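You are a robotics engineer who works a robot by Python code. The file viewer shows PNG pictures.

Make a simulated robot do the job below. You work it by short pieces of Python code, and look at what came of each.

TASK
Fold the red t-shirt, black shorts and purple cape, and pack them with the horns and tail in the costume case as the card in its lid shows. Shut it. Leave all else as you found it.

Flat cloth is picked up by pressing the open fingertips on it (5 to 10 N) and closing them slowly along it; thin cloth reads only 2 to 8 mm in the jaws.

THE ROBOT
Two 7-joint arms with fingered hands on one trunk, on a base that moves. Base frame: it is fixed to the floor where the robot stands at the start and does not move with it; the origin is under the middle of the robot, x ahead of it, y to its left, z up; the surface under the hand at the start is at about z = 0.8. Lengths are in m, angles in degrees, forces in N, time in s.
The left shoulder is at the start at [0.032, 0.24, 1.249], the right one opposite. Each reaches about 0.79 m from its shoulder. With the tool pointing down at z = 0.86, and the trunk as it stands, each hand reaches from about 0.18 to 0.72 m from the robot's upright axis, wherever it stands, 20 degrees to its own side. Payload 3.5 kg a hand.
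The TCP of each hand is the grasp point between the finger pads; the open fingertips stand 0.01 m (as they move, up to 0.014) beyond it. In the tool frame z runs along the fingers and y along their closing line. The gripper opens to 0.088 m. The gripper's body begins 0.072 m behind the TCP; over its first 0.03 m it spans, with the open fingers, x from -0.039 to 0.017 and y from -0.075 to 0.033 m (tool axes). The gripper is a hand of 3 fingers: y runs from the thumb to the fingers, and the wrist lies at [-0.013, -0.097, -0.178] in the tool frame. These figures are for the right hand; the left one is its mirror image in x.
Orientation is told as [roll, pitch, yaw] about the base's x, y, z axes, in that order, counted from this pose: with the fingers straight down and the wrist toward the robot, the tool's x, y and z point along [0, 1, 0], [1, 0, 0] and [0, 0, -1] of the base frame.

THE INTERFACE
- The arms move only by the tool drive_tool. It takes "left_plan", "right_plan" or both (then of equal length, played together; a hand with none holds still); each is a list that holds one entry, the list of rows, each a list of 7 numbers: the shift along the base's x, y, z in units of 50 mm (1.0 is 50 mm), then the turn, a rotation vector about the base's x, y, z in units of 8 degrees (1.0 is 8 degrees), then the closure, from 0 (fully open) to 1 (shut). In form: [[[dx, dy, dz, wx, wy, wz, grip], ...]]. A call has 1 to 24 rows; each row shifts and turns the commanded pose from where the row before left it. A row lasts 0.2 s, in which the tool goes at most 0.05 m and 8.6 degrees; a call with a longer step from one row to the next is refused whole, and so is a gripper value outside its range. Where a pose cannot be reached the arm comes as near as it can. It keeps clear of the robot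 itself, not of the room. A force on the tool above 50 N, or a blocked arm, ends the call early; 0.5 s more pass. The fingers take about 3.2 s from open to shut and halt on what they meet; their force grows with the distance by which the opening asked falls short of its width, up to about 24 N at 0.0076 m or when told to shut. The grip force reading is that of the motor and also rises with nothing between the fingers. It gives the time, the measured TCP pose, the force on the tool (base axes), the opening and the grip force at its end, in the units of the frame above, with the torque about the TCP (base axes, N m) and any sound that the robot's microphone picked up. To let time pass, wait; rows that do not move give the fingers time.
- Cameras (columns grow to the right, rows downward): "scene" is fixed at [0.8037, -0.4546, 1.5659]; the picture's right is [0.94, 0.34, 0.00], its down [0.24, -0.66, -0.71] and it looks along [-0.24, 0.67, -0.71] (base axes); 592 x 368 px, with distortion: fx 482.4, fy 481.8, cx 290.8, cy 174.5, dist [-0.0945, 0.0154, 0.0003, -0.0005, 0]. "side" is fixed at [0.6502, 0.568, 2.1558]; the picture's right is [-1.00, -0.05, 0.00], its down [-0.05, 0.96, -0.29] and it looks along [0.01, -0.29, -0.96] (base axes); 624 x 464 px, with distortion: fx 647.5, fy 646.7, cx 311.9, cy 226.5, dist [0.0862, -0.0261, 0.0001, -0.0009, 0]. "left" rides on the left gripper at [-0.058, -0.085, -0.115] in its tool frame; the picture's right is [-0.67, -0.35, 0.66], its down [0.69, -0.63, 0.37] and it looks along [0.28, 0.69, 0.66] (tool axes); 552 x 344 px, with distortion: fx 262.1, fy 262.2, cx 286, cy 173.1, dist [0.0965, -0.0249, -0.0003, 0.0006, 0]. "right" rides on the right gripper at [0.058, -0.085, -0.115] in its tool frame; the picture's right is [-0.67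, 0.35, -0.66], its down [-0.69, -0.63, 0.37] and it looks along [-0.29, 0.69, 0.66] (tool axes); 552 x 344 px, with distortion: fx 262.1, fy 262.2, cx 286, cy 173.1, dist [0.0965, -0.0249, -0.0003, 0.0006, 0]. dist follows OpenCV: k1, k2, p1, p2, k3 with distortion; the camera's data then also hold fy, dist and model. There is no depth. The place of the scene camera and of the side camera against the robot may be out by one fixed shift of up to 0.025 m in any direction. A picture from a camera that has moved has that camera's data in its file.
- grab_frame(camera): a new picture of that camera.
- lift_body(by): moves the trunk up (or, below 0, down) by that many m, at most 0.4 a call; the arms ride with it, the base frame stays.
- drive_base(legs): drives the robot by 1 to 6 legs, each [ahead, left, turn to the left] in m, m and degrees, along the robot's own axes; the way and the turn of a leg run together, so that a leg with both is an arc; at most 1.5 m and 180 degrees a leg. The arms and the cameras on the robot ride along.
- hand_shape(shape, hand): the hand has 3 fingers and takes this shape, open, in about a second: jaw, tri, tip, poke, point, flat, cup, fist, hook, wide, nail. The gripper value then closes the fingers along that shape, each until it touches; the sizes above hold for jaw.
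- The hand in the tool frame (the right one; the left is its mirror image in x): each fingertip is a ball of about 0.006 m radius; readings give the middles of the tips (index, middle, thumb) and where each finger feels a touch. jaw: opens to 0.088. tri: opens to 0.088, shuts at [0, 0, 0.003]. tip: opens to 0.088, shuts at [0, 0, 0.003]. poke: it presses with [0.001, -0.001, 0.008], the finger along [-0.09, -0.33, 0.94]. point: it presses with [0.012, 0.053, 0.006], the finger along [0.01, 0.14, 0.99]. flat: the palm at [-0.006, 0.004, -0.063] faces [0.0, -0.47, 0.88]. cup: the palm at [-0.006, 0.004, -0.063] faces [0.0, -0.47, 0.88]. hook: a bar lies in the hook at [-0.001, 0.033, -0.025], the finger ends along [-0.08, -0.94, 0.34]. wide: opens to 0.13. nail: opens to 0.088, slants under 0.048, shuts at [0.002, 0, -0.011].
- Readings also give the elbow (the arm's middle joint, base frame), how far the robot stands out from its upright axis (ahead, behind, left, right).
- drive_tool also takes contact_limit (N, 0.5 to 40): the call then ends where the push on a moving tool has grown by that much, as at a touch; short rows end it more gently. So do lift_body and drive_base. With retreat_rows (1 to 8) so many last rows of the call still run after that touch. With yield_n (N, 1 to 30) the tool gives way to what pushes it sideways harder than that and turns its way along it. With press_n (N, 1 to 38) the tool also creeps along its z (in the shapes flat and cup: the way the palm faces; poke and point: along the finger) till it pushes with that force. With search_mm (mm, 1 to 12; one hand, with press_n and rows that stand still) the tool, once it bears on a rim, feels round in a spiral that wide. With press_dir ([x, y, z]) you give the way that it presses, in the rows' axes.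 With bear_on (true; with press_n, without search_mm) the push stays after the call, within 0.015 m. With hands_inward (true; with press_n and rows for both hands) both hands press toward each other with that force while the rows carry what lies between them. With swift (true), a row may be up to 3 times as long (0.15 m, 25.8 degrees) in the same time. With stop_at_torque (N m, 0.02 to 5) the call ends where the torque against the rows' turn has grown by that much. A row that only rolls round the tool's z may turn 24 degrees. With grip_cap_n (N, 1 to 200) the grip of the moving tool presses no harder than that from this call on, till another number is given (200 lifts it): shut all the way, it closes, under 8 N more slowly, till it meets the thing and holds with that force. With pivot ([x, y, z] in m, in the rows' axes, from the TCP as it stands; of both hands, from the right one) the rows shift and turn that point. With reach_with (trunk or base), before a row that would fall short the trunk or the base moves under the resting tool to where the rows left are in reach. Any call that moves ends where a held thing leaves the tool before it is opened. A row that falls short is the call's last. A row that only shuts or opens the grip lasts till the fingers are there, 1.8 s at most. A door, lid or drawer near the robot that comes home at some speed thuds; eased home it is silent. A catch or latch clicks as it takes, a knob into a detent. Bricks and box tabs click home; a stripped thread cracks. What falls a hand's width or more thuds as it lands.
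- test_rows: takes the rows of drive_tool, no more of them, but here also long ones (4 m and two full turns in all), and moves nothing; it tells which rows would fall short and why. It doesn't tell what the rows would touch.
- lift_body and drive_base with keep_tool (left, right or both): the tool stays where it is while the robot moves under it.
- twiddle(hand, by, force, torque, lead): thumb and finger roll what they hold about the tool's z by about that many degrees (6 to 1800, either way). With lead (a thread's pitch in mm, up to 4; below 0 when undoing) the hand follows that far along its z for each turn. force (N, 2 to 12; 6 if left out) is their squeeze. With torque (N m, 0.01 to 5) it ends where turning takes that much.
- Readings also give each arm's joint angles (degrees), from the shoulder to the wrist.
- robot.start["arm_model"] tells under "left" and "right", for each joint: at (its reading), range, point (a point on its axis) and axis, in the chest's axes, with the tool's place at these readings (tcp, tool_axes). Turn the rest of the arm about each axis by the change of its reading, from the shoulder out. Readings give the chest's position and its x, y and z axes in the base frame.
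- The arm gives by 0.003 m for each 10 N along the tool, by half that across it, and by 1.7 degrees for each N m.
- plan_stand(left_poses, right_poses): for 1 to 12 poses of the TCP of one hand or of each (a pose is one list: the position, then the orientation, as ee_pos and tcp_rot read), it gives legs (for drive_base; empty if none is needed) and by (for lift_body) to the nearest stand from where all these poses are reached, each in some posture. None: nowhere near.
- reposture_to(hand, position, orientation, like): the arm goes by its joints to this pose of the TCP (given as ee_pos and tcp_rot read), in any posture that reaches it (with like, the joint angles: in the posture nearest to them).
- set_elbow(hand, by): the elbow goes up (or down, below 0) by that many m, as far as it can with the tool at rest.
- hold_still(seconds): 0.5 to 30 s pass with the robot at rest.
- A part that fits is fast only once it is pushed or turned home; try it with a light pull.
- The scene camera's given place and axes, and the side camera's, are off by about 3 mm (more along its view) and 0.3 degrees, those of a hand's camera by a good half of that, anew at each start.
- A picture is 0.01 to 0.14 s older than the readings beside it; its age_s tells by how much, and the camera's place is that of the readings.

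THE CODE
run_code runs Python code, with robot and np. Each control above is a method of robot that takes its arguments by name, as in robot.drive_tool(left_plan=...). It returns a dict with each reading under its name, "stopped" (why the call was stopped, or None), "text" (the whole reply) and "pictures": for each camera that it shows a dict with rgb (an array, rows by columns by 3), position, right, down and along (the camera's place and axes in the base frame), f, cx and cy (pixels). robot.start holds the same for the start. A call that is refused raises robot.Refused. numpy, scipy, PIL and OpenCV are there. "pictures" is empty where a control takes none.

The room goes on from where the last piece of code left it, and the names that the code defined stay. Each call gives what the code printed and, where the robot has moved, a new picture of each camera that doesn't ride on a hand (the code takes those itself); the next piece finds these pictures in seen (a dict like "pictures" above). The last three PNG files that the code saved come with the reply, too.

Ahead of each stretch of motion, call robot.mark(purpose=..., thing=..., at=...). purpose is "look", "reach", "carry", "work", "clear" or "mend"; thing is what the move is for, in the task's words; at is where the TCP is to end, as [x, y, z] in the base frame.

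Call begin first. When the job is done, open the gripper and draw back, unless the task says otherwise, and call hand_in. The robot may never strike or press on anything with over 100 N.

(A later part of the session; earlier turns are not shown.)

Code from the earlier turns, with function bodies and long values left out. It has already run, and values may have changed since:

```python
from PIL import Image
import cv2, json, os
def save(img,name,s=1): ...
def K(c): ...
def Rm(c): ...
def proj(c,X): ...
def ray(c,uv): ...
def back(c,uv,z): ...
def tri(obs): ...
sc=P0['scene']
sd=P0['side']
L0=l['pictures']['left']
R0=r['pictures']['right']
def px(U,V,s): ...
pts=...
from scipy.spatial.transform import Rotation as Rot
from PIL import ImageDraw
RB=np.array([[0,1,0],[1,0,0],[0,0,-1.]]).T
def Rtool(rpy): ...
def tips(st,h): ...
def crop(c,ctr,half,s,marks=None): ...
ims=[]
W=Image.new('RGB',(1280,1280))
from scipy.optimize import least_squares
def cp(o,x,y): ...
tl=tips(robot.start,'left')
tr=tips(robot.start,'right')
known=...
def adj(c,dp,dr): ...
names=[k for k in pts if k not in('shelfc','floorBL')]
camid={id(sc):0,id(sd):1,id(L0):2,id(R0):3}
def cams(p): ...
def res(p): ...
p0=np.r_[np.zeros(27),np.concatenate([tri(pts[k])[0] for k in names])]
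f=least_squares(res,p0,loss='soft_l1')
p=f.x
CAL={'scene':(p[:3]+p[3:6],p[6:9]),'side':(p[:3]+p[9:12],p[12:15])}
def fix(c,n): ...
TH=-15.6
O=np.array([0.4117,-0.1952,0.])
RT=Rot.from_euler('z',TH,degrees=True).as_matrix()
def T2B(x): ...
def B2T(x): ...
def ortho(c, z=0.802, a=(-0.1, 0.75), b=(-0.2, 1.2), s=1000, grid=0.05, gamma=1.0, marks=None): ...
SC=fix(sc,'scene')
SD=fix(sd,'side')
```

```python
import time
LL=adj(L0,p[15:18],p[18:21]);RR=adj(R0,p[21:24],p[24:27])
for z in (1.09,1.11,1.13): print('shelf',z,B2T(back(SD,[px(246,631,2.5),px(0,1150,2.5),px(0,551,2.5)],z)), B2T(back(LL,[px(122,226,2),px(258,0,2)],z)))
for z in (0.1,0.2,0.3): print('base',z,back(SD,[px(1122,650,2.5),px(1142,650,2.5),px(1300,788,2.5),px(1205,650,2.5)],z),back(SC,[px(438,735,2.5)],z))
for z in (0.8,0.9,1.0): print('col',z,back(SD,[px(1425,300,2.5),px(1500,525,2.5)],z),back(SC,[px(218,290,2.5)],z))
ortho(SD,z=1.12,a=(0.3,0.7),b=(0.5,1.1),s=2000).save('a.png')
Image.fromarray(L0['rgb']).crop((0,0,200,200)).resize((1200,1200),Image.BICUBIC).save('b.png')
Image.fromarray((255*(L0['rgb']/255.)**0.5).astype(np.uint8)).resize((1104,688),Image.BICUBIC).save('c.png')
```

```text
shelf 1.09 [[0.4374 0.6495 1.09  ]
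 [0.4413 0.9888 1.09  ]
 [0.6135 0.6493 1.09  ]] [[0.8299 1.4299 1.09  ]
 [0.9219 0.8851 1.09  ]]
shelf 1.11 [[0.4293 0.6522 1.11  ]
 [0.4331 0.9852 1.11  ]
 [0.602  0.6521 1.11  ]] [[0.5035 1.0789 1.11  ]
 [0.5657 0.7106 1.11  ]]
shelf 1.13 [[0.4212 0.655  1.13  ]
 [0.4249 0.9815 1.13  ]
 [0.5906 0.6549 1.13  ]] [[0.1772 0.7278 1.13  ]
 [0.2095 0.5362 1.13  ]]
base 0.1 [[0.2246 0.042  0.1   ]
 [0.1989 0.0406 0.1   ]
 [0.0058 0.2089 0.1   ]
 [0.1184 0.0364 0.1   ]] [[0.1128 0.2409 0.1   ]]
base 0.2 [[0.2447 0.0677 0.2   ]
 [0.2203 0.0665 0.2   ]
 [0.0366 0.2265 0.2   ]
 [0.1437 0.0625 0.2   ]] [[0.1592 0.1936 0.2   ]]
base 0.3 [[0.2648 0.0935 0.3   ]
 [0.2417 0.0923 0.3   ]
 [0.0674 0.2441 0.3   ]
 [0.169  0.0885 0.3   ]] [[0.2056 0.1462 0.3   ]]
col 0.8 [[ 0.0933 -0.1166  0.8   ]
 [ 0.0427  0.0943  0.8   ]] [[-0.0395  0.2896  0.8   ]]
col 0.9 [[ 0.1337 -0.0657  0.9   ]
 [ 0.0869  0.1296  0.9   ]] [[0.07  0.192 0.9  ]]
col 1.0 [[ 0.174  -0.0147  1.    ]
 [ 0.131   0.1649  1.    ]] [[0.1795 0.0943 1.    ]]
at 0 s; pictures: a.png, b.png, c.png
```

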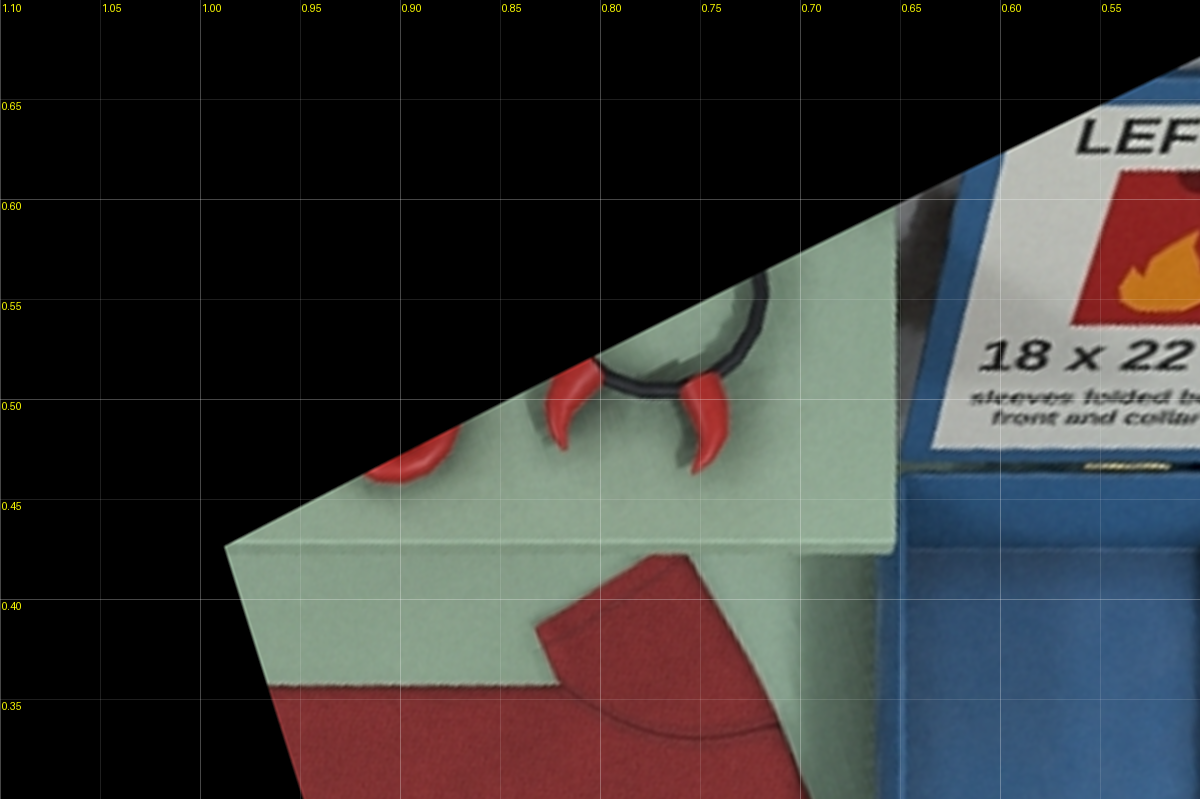

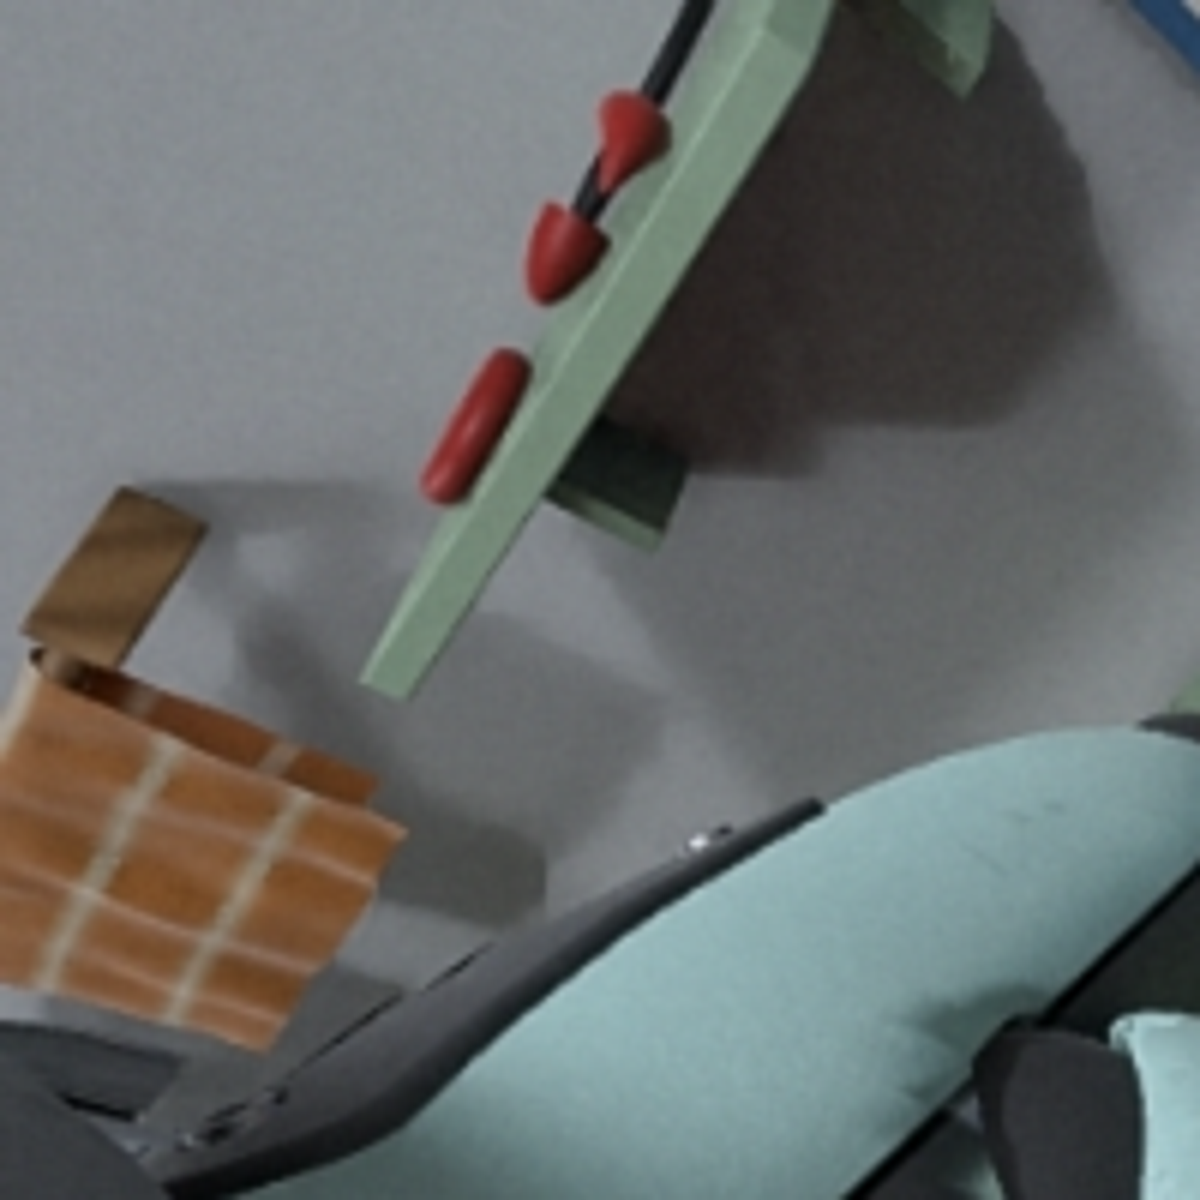

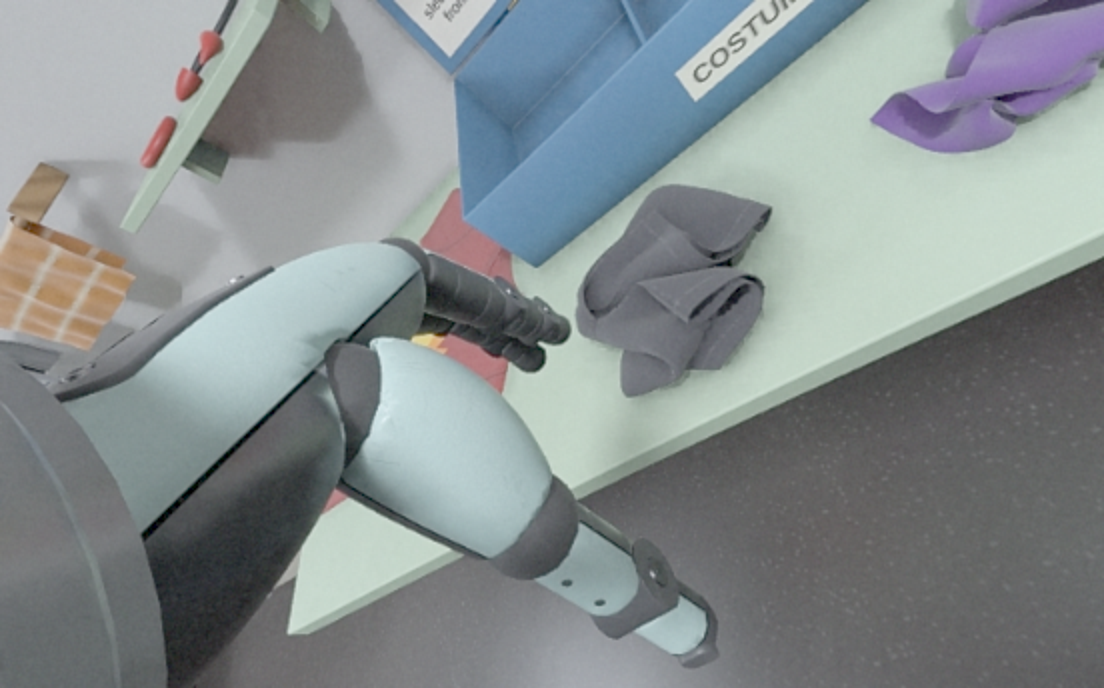

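```python
def zoom(c,box,s,gamma=1):
    a=(255*(c['rgb']/255.)**gamma).astype(np.uint8)
    im=Image.fromarray(a).crop(box); return im.resize((int(im.width*s),int(im.height*s)),Image.LANCZOS)
def avg(cam,n=6):
    fr=[robot.grab_frame(camera=cam)['pictures'][cam] for i in range(n)]
    c=dict(fr[-1]); c['rgb']=np.mean([f['rgb'].astype(float) for f in fr],0).round().astype(np.uint8); return fix(c,cam)
t=time.time()
La=avg('left');Sa=avg('scene');Da=avg('side');print(time.time()-t)
W=Image.new('RGB',(1800,900))
W.paste(zoom(La,(280,85,395,205),7.5,0.55),(0,0));W.paste(zoom(Sa,(285,150,395,250),8,0.55),(900,0));W.save('a.png')
zoom(Da,(260,195,370,305),9,0.55).save('b.png')
zoom(Da,(60,280,320,464),5,0.8).save('c.png')
```

```text
4.506035804748535
at 0 s; pictures: a.png, b.png, c.png
```

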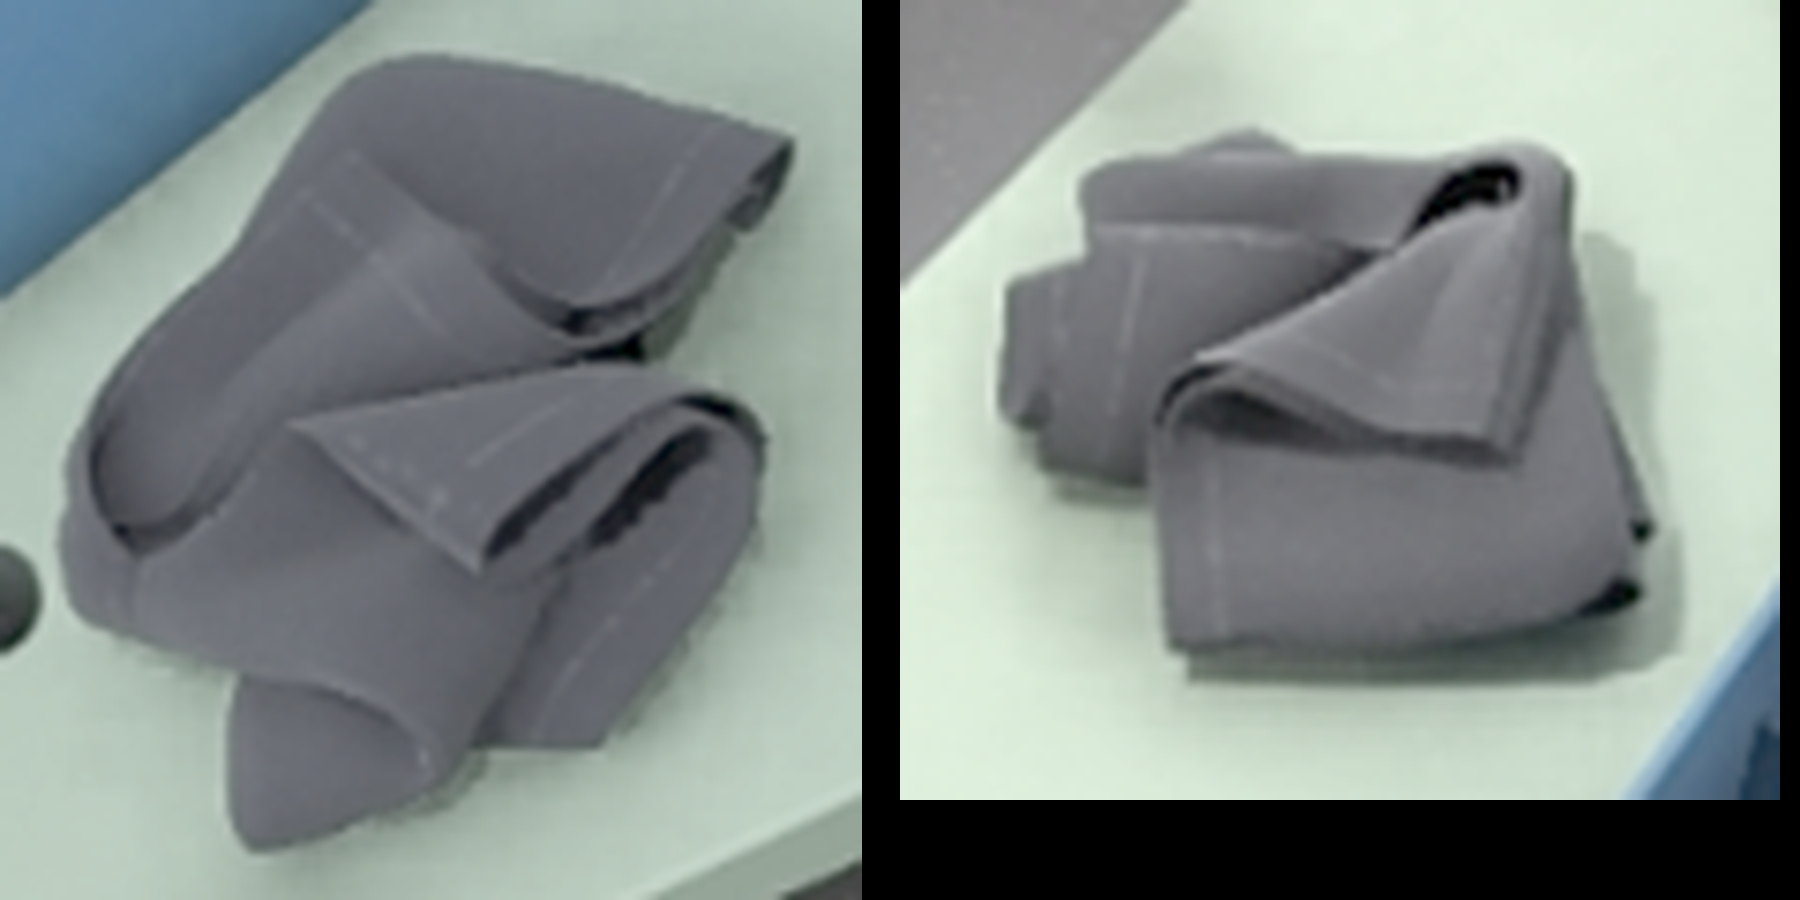

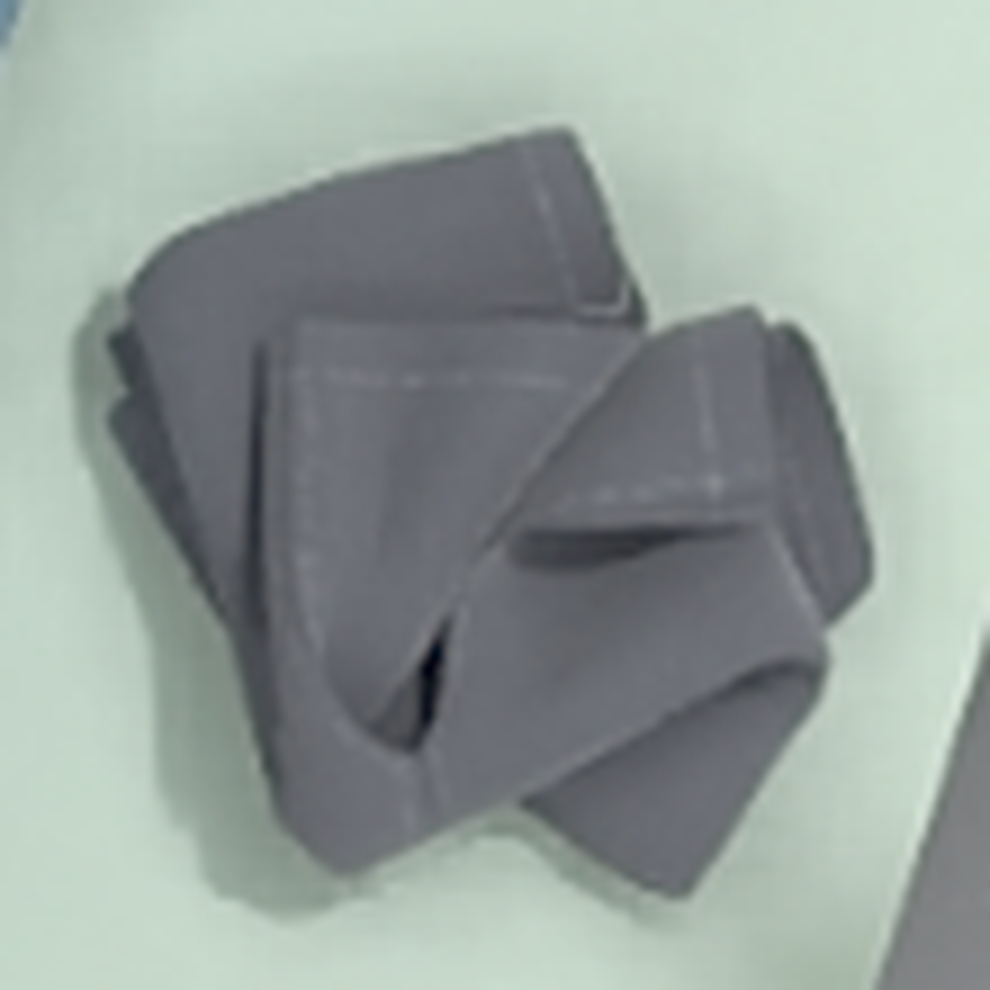

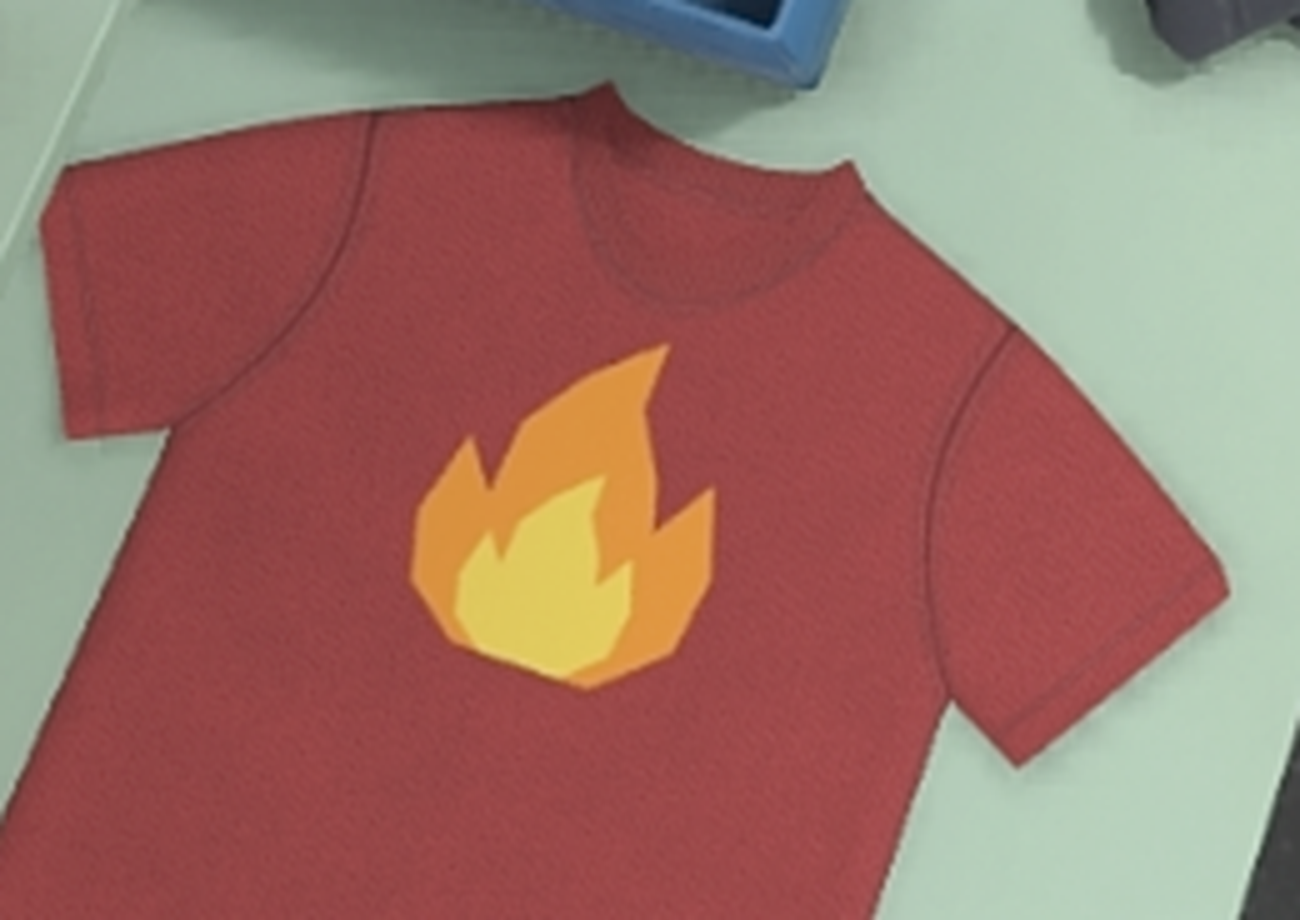

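```python
print(B2T(back(SC,[px(470,297,2.5),px(265,420,2.5),px(487,230,2.5),px(671,105,2.5)],0.0)))
ortho(Sa,z=0.0,a=(-1.5,0.8),b=(-0.3,2.8),s=400,grid=0.25,gamma=0.6).save('a.png')
def poseT(a,b,z,yaw=0,pitch=0,roll=0):
    R=Rot.from_euler('z',TH+yaw,degrees=True)*Rot.from_euler('y',pitch,degrees=True)*Rot.from_euler('x',roll,degrees=True)
    return list(T2B([a,b,z]))+list(R.as_euler('xyz',degrees=True))
r=robot.plan_stand(left_poses=[poseT(0.208,1.07,0.805),poseT(0.4,1.07,0.82)],right_poses=[poseT(0.208,0.675,0.805),poseT(0.4,0.675,0.82)])
print(r['text'])
r=robot.test_rows(right_plan=[[[2,0,-2,0,0,0,0],[2,0,0,0,0,0,0],[1,0,0,0,0,0,0],[1,0,0,0,0,0,0],[1,0,0,0,0,0,0]]])
print(r)
```

```text
[[-1.1548  1.1557  0.    ]
 [-1.2122  0.6619  0.    ]
 [-1.294   1.352   0.    ]
 [-1.2947  2.0272  0.    ]]
legs: [[0.45, 0.375, 0.0], [0.0, 0.0, -15.0]]
by: -0.2
{'stopped': None, 'text': 'right hand would fall short: row 4, 5 (row 4: the arm is stretched; short by 0.032 m and 0.0 degrees; the last pose is in reach with the trunk moved by -0.25 m; with reach_with the robot looks for a place from which the rows are in reach)\nright fingertips at the last pose, as now bent (base frame): [[0.822, -0.194, 0.871], [0.823, -0.208, 0.87], [0.723, -0.199, 0.872]]', 'right hand would fall short': 'row 4, 5 (row 4: the arm is stretched; short by 0.032 m and 0.0 degrees; the last pose is in reach with the trunk moved by -0.25 m; with reach_with the robot looks for a place from which the rows are in reach)', 'right fingertips at the last pose, as now bent (base frame)': [[0.822, -0.194, 0.871], [0.823, -0.208, 0.87], [0.723, -0.199, 0.872]], 'pictures': {}}
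at 0 s; pictures: scene, side, a.png
```

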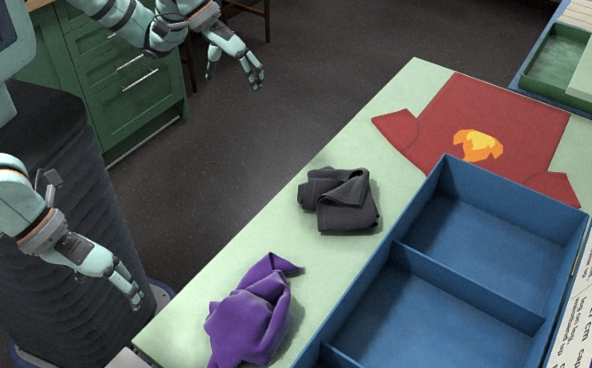

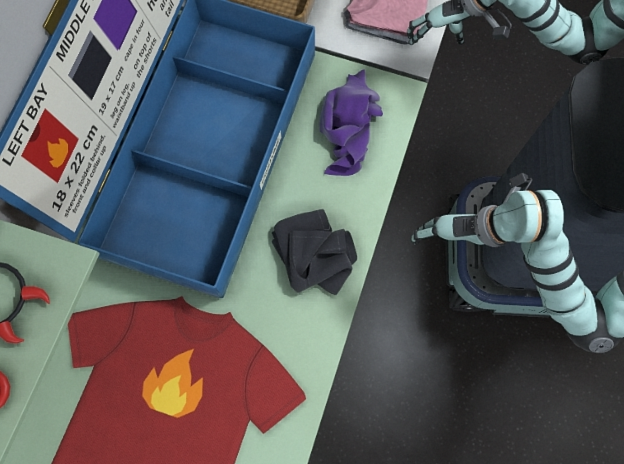

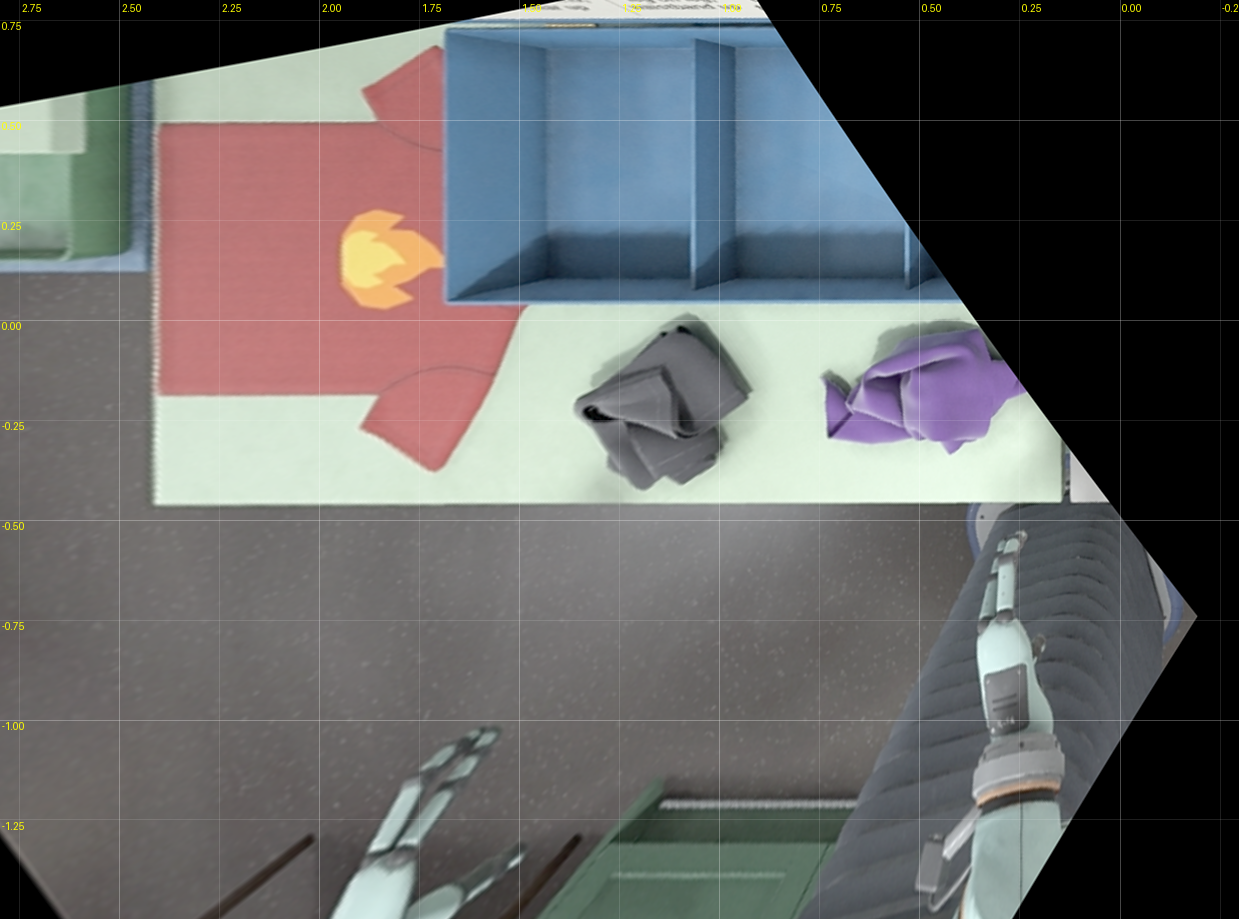

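```python
from scipy.interpolate import PchipInterpolator
ST=dict(robot.start); GR={'left':0.0,'right':0.0}
def upd(r):
    for k,v in r.items():
        if k not in('pictures','text'): ST[k]=v
    return r
def RofT(yaw,tilt,roll): return Rot.from_euler('ZYX',[TH+yaw,-tilt,roll],degrees=True)
def cur(h):
    R=Rot.from_euler('xyz',ST[h+'_tcp_rot'],degrees=True); y,pp,rr=R.as_euler('ZYX',degrees=True)
    y=(y-TH+180)%360-180
    return np.r_[B2T(ST[h+'_ee_pos']),y,-pp,rr,GR[h]]
def baseT():
    x,y,hd=ST['robot x, y, heading']; q=B2T([x,y,0]); return np.array([q[0],q[1],hd-TH])
def rep(r=None):
    if r is not None and r.get('stopped'): print('STOPPED:',r['stopped'])
    if r is not None:
        for k in r:
            if 'sound' in k or 'heard' in k or 'touch' in k or 'short' in k: print(' ',k,r[k])
    for h in('left','right'):
        print(' ',h[0],np.round(cur(h)[:3],4),np.round(cur(h)[3:6],1),'open',ST[h+'_opening'],'gf',ST[h+'_gripper_force'],'F',np.round(np.array(ST[h+'_wrist_force'])@RT,1),'q',np.round(ST[h+'_joint angles']).astype(int),'elb',np.round(B2T(ST[h+'_elbow']),2))
    print('  t',ST['clock'],'base',np.round(baseT(),3),'chest',np.round(B2T(ST['chest position']),3))
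def path(way,v=0.2,w=35,start=None,nmin=1):
    # way: {hand:[(a,b,z,yaw,tilt,roll,grip),...]} -> samples each 0.2 s
    Kp={h:np.array([(start[h] if start else cur(h))]+[np.array(x,float) for x in way[h]]) for h in way}
    n=len(next(iter(Kp.values())))
    vs=np.broadcast_to(v,n-1)
    dt=np.array([max(max(np.linalg.norm(k[i+1,:3]-k[i,:3])/vs[i],np.degrees((RofT(*k[i+1,3:6])*RofT(*k[i,3:6]).inv()).magnitude())/w,0.05) for k in Kp.values()) for i in range(n-1)])
    T=np.r_[0,np.cumsum(dt)]
    N=max(nmin,int(np.ceil(T[-1]/0.2))+1)
    while True:
        wt=np.ones(N)
        if N>=4: wt[0]=wt[-1]=0.5
        ts=np.r_[0,np.cumsum(wt)]/wt.sum()*T[-1]
        S={h:PchipInterpolator(T,k)(ts) for h,k in Kp.items()}
        rows={h:torows(s) for h,s in S.items()}
        if all(np.linalg.norm(x[:,:3],axis=1).max()<0.99 and np.linalg.norm(x[:,3:6],axis=1).max()<1.06 for x in rows.values()): return rows,S
        N+=1
def torows(s):
    o=[]
    for i in range(1,len(s)):
        d=RT@(s[i,:3]-s[i-1,:3]); rv=(RofT(*s[i,3:6])*RofT(*s[i-1,3:6]).inv()).as_rotvec(degrees=True)
        o.append(np.r_[d/0.05,rv/8,np.clip(s[i,6],0,1)])
    return np.array(o)
def run(rows,quiet=False,**kw):
    N=len(next(iter(rows.values()))); nc=int(np.ceil(N/24)); cuts=np.linspace(0,N,nc+1).round().astype(int)
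    for i,j in zip(cuts[:-1],cuts[1:]):
        r=upd(robot.drive_tool(**{h+'_plan':[rows[h][i:j].tolist()] for h in rows},**kw))
        for h in rows: GR[h]=float(rows[h][j-1,6])
        if r['stopped']: break
    if not quiet: rep(r)
    return r
def test(rows):
    N=len(next(iter(rows.values()))); k=int(np.ceil(N/24)); pl={}
    for h in rows:
        o=[]
        for i in range(0,N,k):
            c=rows[h][i:i+k]; R=Rot.identity()
            for x in c: R=Rot.from_rotvec(x[3:6]*8,degrees=True)*R
            o.append(list(c[:,:3].sum(0))+list(R.as_rotvec(degrees=True)/8)+[c[-1,6]])
        pl[h+'_plan']=[[[float(y) for y in x] for x in o]]
    r=robot.test_rows(**pl); s=[l for l in r['text'].split('\n') if 'fingertips' not in l]
    print('TEST n=%d k=%d'%(N,k),s); return not any('would fall short' in l and 'none' not in l for l in s)
def go(left=None,right=None,v=0.2,w=35,nmin=1,dry=False,**kw):
    way={h:x for h,x in(('left',left),('right',right)) if x is not None}
    rows,S=path(way,v,w,nmin=nmin)
    if dry: return test(rows)
    return run(rows,**kw)
def drive_to(a,b,hd,**kw):
    a0,b0,h0=baseT(); th=np.radians(hd-h0)
    D=Rot.from_euler('z',-h0,degrees=True).apply([a-a0,b-b0,0])
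    V=Rot.from_euler('z',-th/2).apply(D)/np.sinc(th/2/np.pi)
    r=upd(robot.drive_base(legs=[[float(V[0]),float(V[1]),float(hd-h0)]],**kw)); rep(r); return r
def mark(purpose,thing,at): robot.mark(purpose=purpose,thing=thing,at=[float(x) for x in T2B(at)])
def cam(n,k=3): return avg(n,k)
mark('reach','red t-shirt',[0.208,0.688,0.805])
r=drive_to(-0.31,0.88,0)
print(r['text'])
```

```text
l [0.1127 1.1247 1.0367] [-0.4 -0.2 -0.4] open 0.0877 gf 0.0 F [-2.9  0.1  0.1] q [  23   30   -5  132   79 -139   82] elb [-0.15  1.26  1.01]
  r [0.1143 0.6848 0.9711] [-0.2 -0.1 -0.1] open 0.0877 gf 0.0 F [ 1.5  1.2 -0.8] q [  14   -3    0  127   39 -126   45] elb [-0.2   0.67  0.96]
  t 4.8 base [-0.31   0.885 -0.4  ] chest [-0.323  0.886  1.248]
clock: 4.8
left_ee_pos: [0.8227, 0.8578, 1.0367]
left_tcp_rot: [-0.4, 0.2, -16.0]
left_wrist_force: [-2.8, 0.9, 0.1]
left_ft_torque: [-0.07, -0.48, 0.06]
left_opening: 0.0877
left_gripper_force: 0.0
left_shape: jaw
left_fingertips: [[-0.0044, 0.0496, 0.0015], [0.0091, 0.049, 0.0037], [0.0003, -0.0507, 0.0006]]
left_joint angles: [22.8, 30.0, -4.6, 131.9, 78.7, -139.2, 82.3]
left_elbow: [0.611, 1.06, 1.013]
right_ee_pos: [0.7059, 0.4336, 0.9711]
right_tcp_rot: [-0.1, 0.1, -15.8]
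right_wrist_force: [1.8, 0.7, -0.8]
right_ft_torque: [-0.06, 0.12, -0.17]
right_opening: 0.0877
right_gripper_force: 0.0
right_shape: jaw
right_fingertips: [[0.0059, 0.0493, 0.0023], [-0.0092, 0.0503, 0.0028], [-0.0003, -0.0511, 0.0011]]
right_joint angles: [14.2, -3.4, 0.3, 127.1, 39.0, -125.7, 45.0]
right_elbow: [0.4, 0.5, 0.958]
trunk travel left (down, up): [-0.323, 0.131]
robot x, y, heading: [0.3515, 0.7407, -16.0]
stands out: [0.49, 0.26, 0.45, 0.3]
chest position: [0.3391, 0.7449, 1.2483]
chest axes: [[0.9605, -0.2738, -0.0491], [0.2741, 0.9617, -0.0012], [0.0476, -0.0123, 0.9988]]
at 5 s; pictures: scene, side
```

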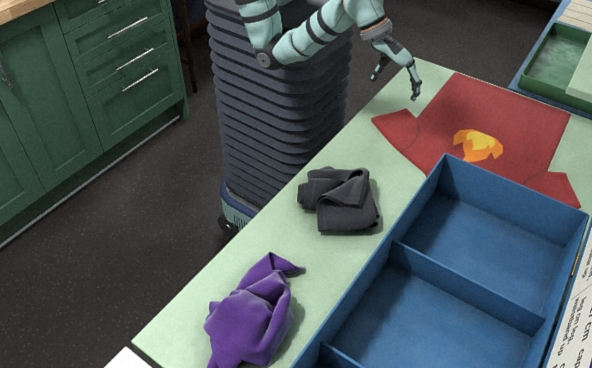

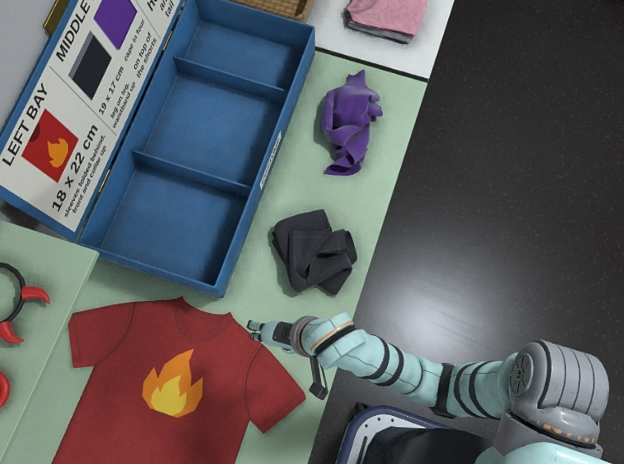

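```python
L1=cam('left');R1=cam('right');S1=cam('scene');D1=cam('side')
W=Image.new('RGB',(1104,1376));W.paste(zoom(L1,(0,0,552,344),2),(0,0));W.paste(zoom(R1,(0,0,552,344),2),(0,688));W.save('a.png')
W=Image.new('RGB',(1400,1400))
for i,c in enumerate((L1,R1,S1,D1)): W.paste(ortho(c,a=(-0.05,0.65),b=(0.5,1.2)),((i%2)*700,(i//2)*700))
W.save('b.png')
```

```text
at 5 s; pictures: a.png, b.png
```

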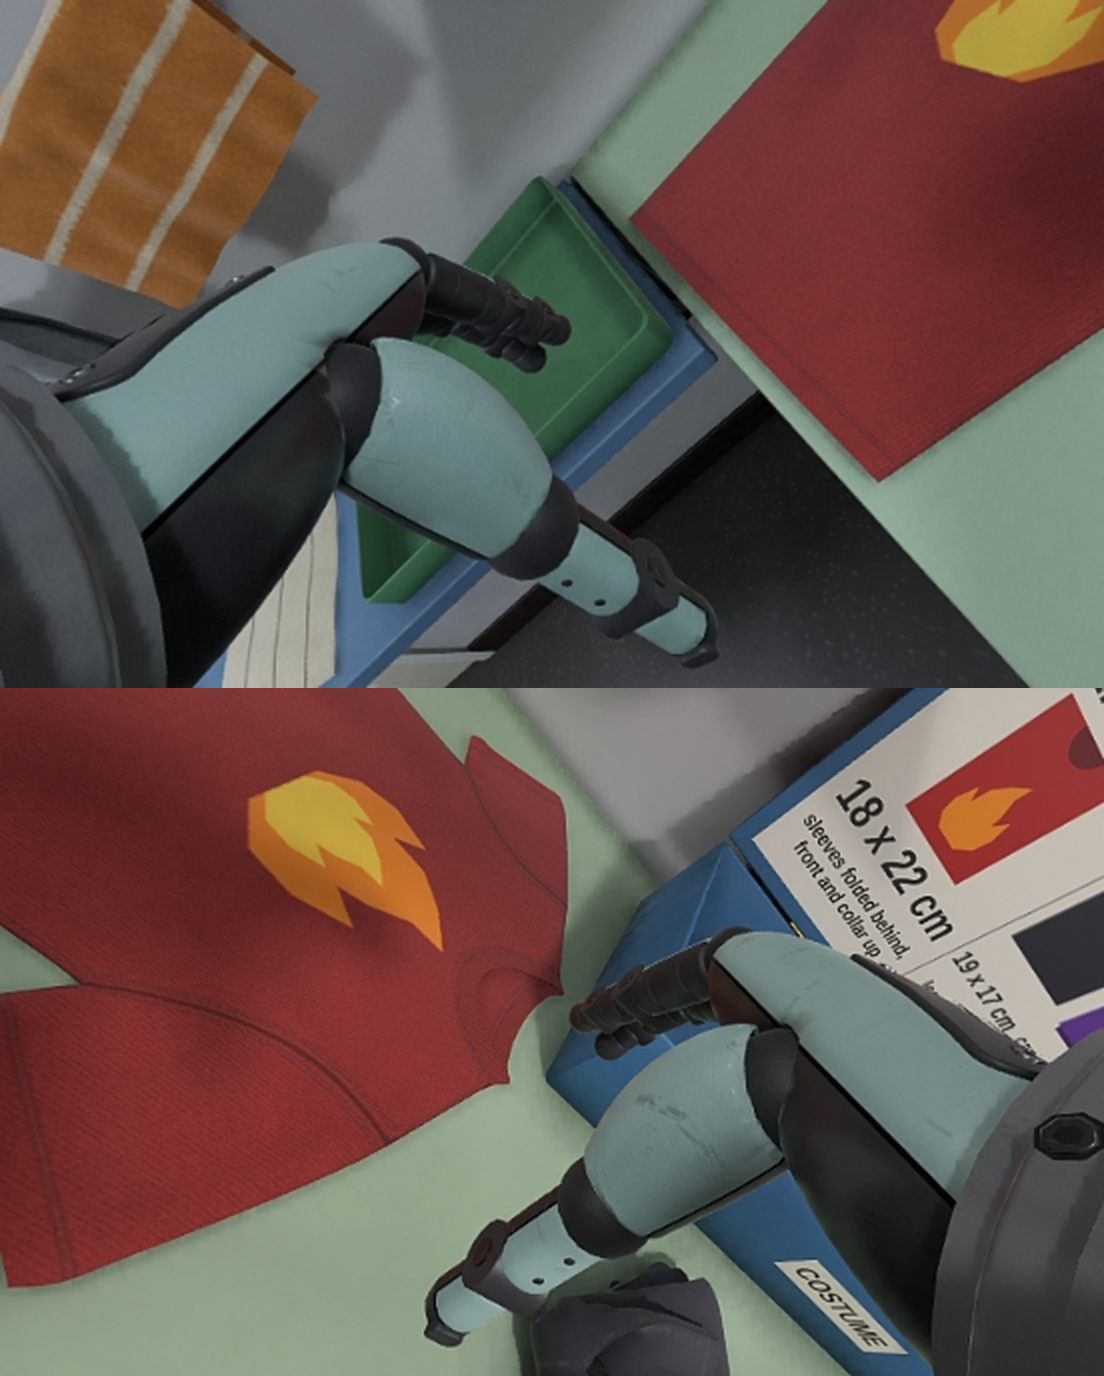

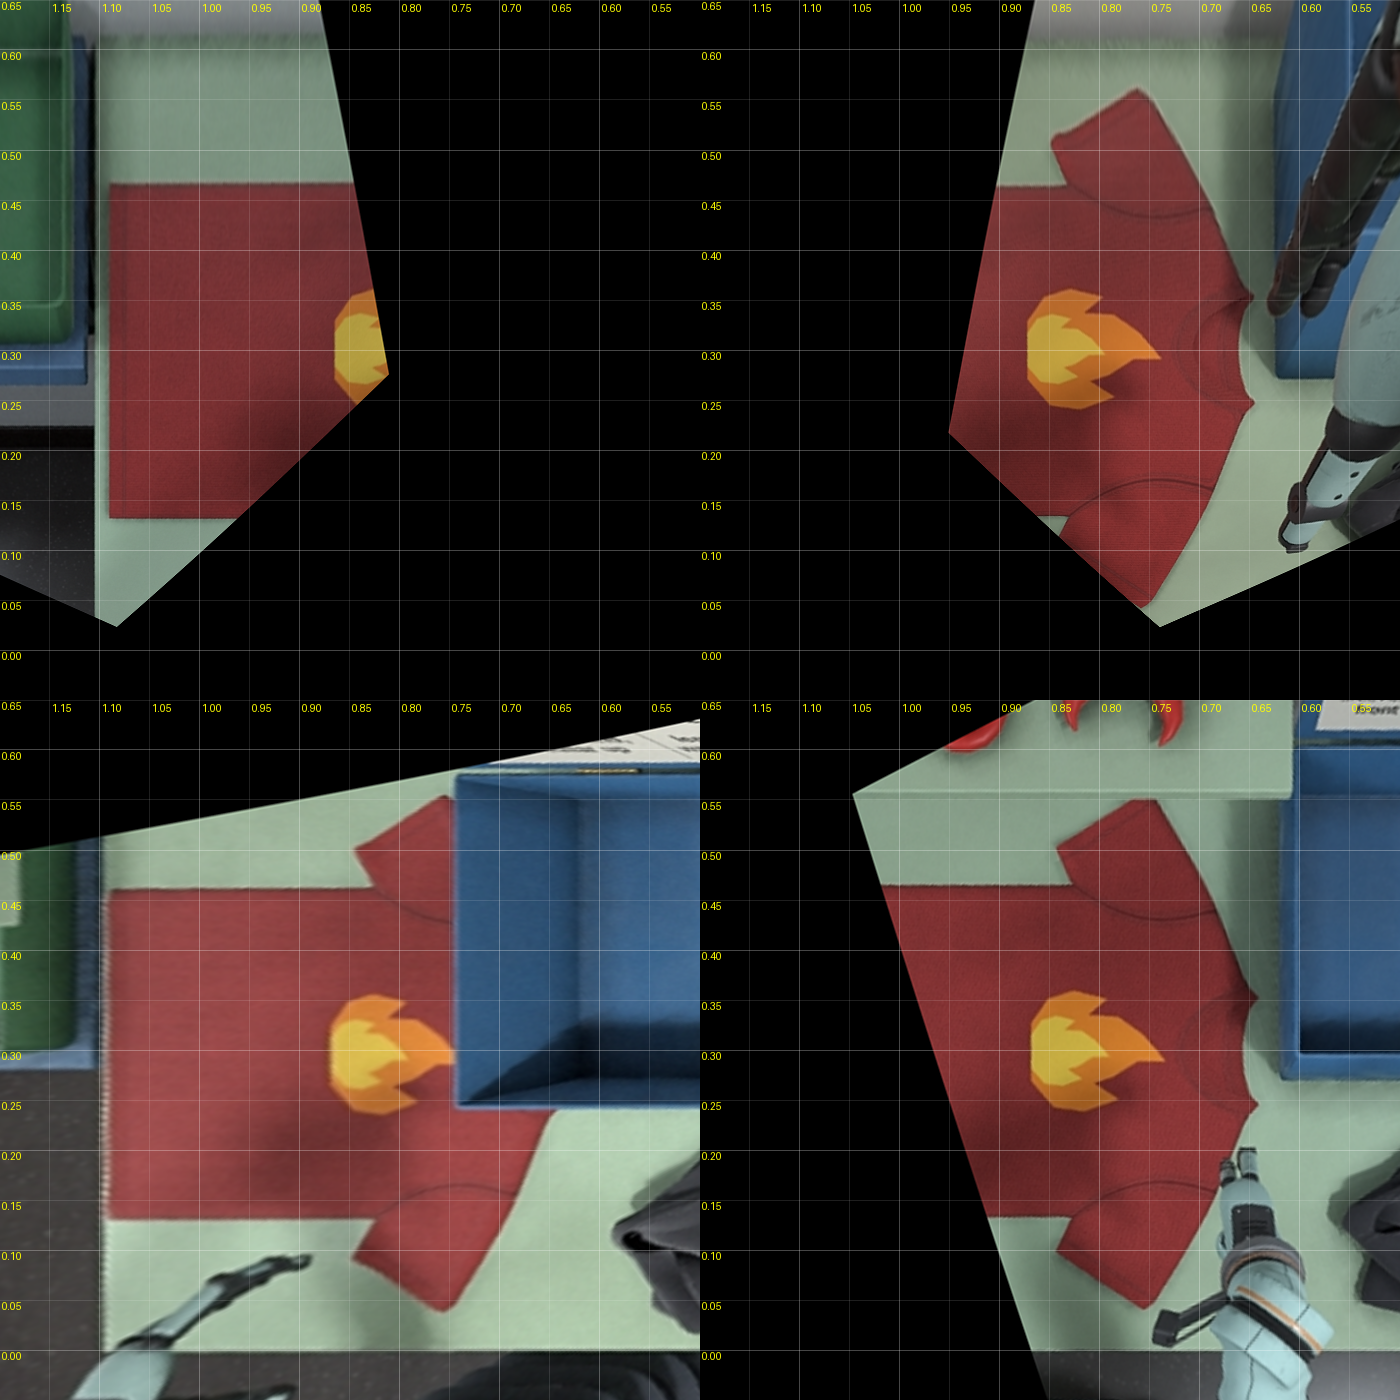

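```python
mark('reach','red t-shirt',[0.388,0.692,0.805])
r=drive_to(-0.272,0.88,0)
r=upd(robot.lift_body(by=-0.09));rep(r)
bl,br=1.068,0.694
def both(lst): return dict(left=[(a,bl,z,0,t,0,g) for a,z,t,g in lst],right=[(a,br,z,0,t,0,g) for a,z,t,g in lst])
go(**both([(0.388,0.83,0,.5),(0.388,0.805,0,.5),(0.375,1.0,10,1),(0.385,1.18,30,1),(0.2,0.97,10,1),(0.03,0.815,0,1)]),dry=True)
```

```text
l [0.1519 1.1211 1.036 ] [ 0.1 -0.3 -0.3] open 0.0877 gf 0.1 F [ 0.3  2.3 -0.6] q [  23   30   -5  132   79 -139   82] elb [-0.11  1.26  1.01]
  r [0.1566 0.6813 0.9699] [ 0.2 -0.2 -0. ] open 0.0877 gf 0.1 F [-0.3  1.   0.8] q [  14   -3    0  127   39 -126   45] elb [-0.16  0.66  0.96]
  t 6.3 base [-0.273  0.879  0.   ] chest [-0.281  0.879  1.248]
  l [0.1486 1.1216 0.9481] [ 0.2  0.1 -0.3] open 0.0877 gf 0.0 F [0.  0.2 0.3] q [  36   69  -27  139   79 -106   97] elb [-0.09  1.38  1.07]
  r [0.1538 0.682  0.8824] [0.2 0.2 0. ] open 0.0877 gf 0.0 F [ 0.7  0.6 -0.6] q [  17   12   -7  133   52 -130   65] elb [-0.14  0.59  0.86]
  t 8.0 base [-0.273  0.879  0.   ] chest [-0.259  0.88   1.157]
TEST n=39 k=2 ["left hand would fall short: row 19, 20 (row 19: the arm would meet the robot's body; short by 0.052 m and 2.0 degrees; the last pose is in reach with the trunk moved by 0.05 m; with reach_with the robot looks for a place from which the rows are in reach)", 'right hand would fall short: row 19, 20 (row 19: joint 4 at its end (1 is at the shoulder); short by 0.057 m and 2.0 degrees; the last pose is in reach with the trunk moved by 0.05 m; with reach_with the robot looks for a place from which the rows are in reach)']
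at 8 s; pictures: scene, side
```

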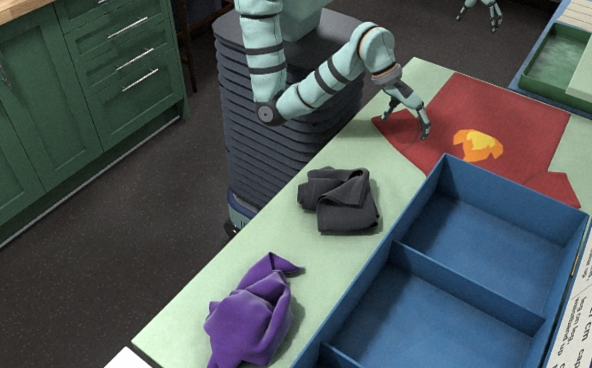

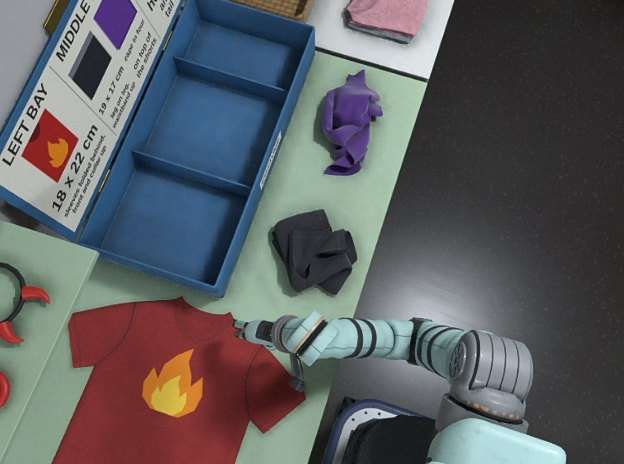

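```python
bl,br=1.068,0.698
mark('reach','red t-shirt',[0.388,br,0.81])
go(left=[(0.33,1.08,0.88,0,0,0,.35),(0.388,bl,0.825,0,0,0,.5)],right=[(0.33,br,0.865,0,0,0,.35),(0.388,br,0.825,0,0,0,.5)])
def hands(name='a.png',s=2,g=0.8):
    global Lc,Rc
    Lc=cam('left');Rc=cam('right')
    W=Image.new('RGB',(int(552*s),int(688*s)));W.paste(zoom(Lc,(0,0,552,344),s,g),(0,0));W.paste(zoom(Rc,(0,0,552,344),s,g),(0,int(344*s)));W.save(name)
hands()
print(ST['left_fingertips'],ST['right_fingertips'])
```

```text
l [0.3876 1.0674 0.8253] [-0.2 -0.   0. ] open 0.0427 gf 0.0 F [-0.4  0.6 -0.4] q [ 57  33 -41  69  53 -73  60] elb [0.04 1.22 1.01]
  r [0.3878 0.697  0.8246] [ 0.1 -0.1 -0.1] open 0.0437 gf 0.1 F [-0.2  0.1 -0.8] q [ 50  17 -13  68  37 -83  45] elb [0.02 0.6  0.96]
  t 10.6 base [-0.273  0.879  0.   ] chest [-0.257  0.879  1.157]
[[-0.005, 0.0282, 0.0029], [0.0088, 0.0278, 0.0026], [0.0007, -0.0279, 0.0032]] [[0.0049, 0.0283, 0.003], [-0.0085, 0.0284, 0.0024], [0.0, -0.0272, 0.0026]]
at 11 s; pictures: scene, side, a.png
```

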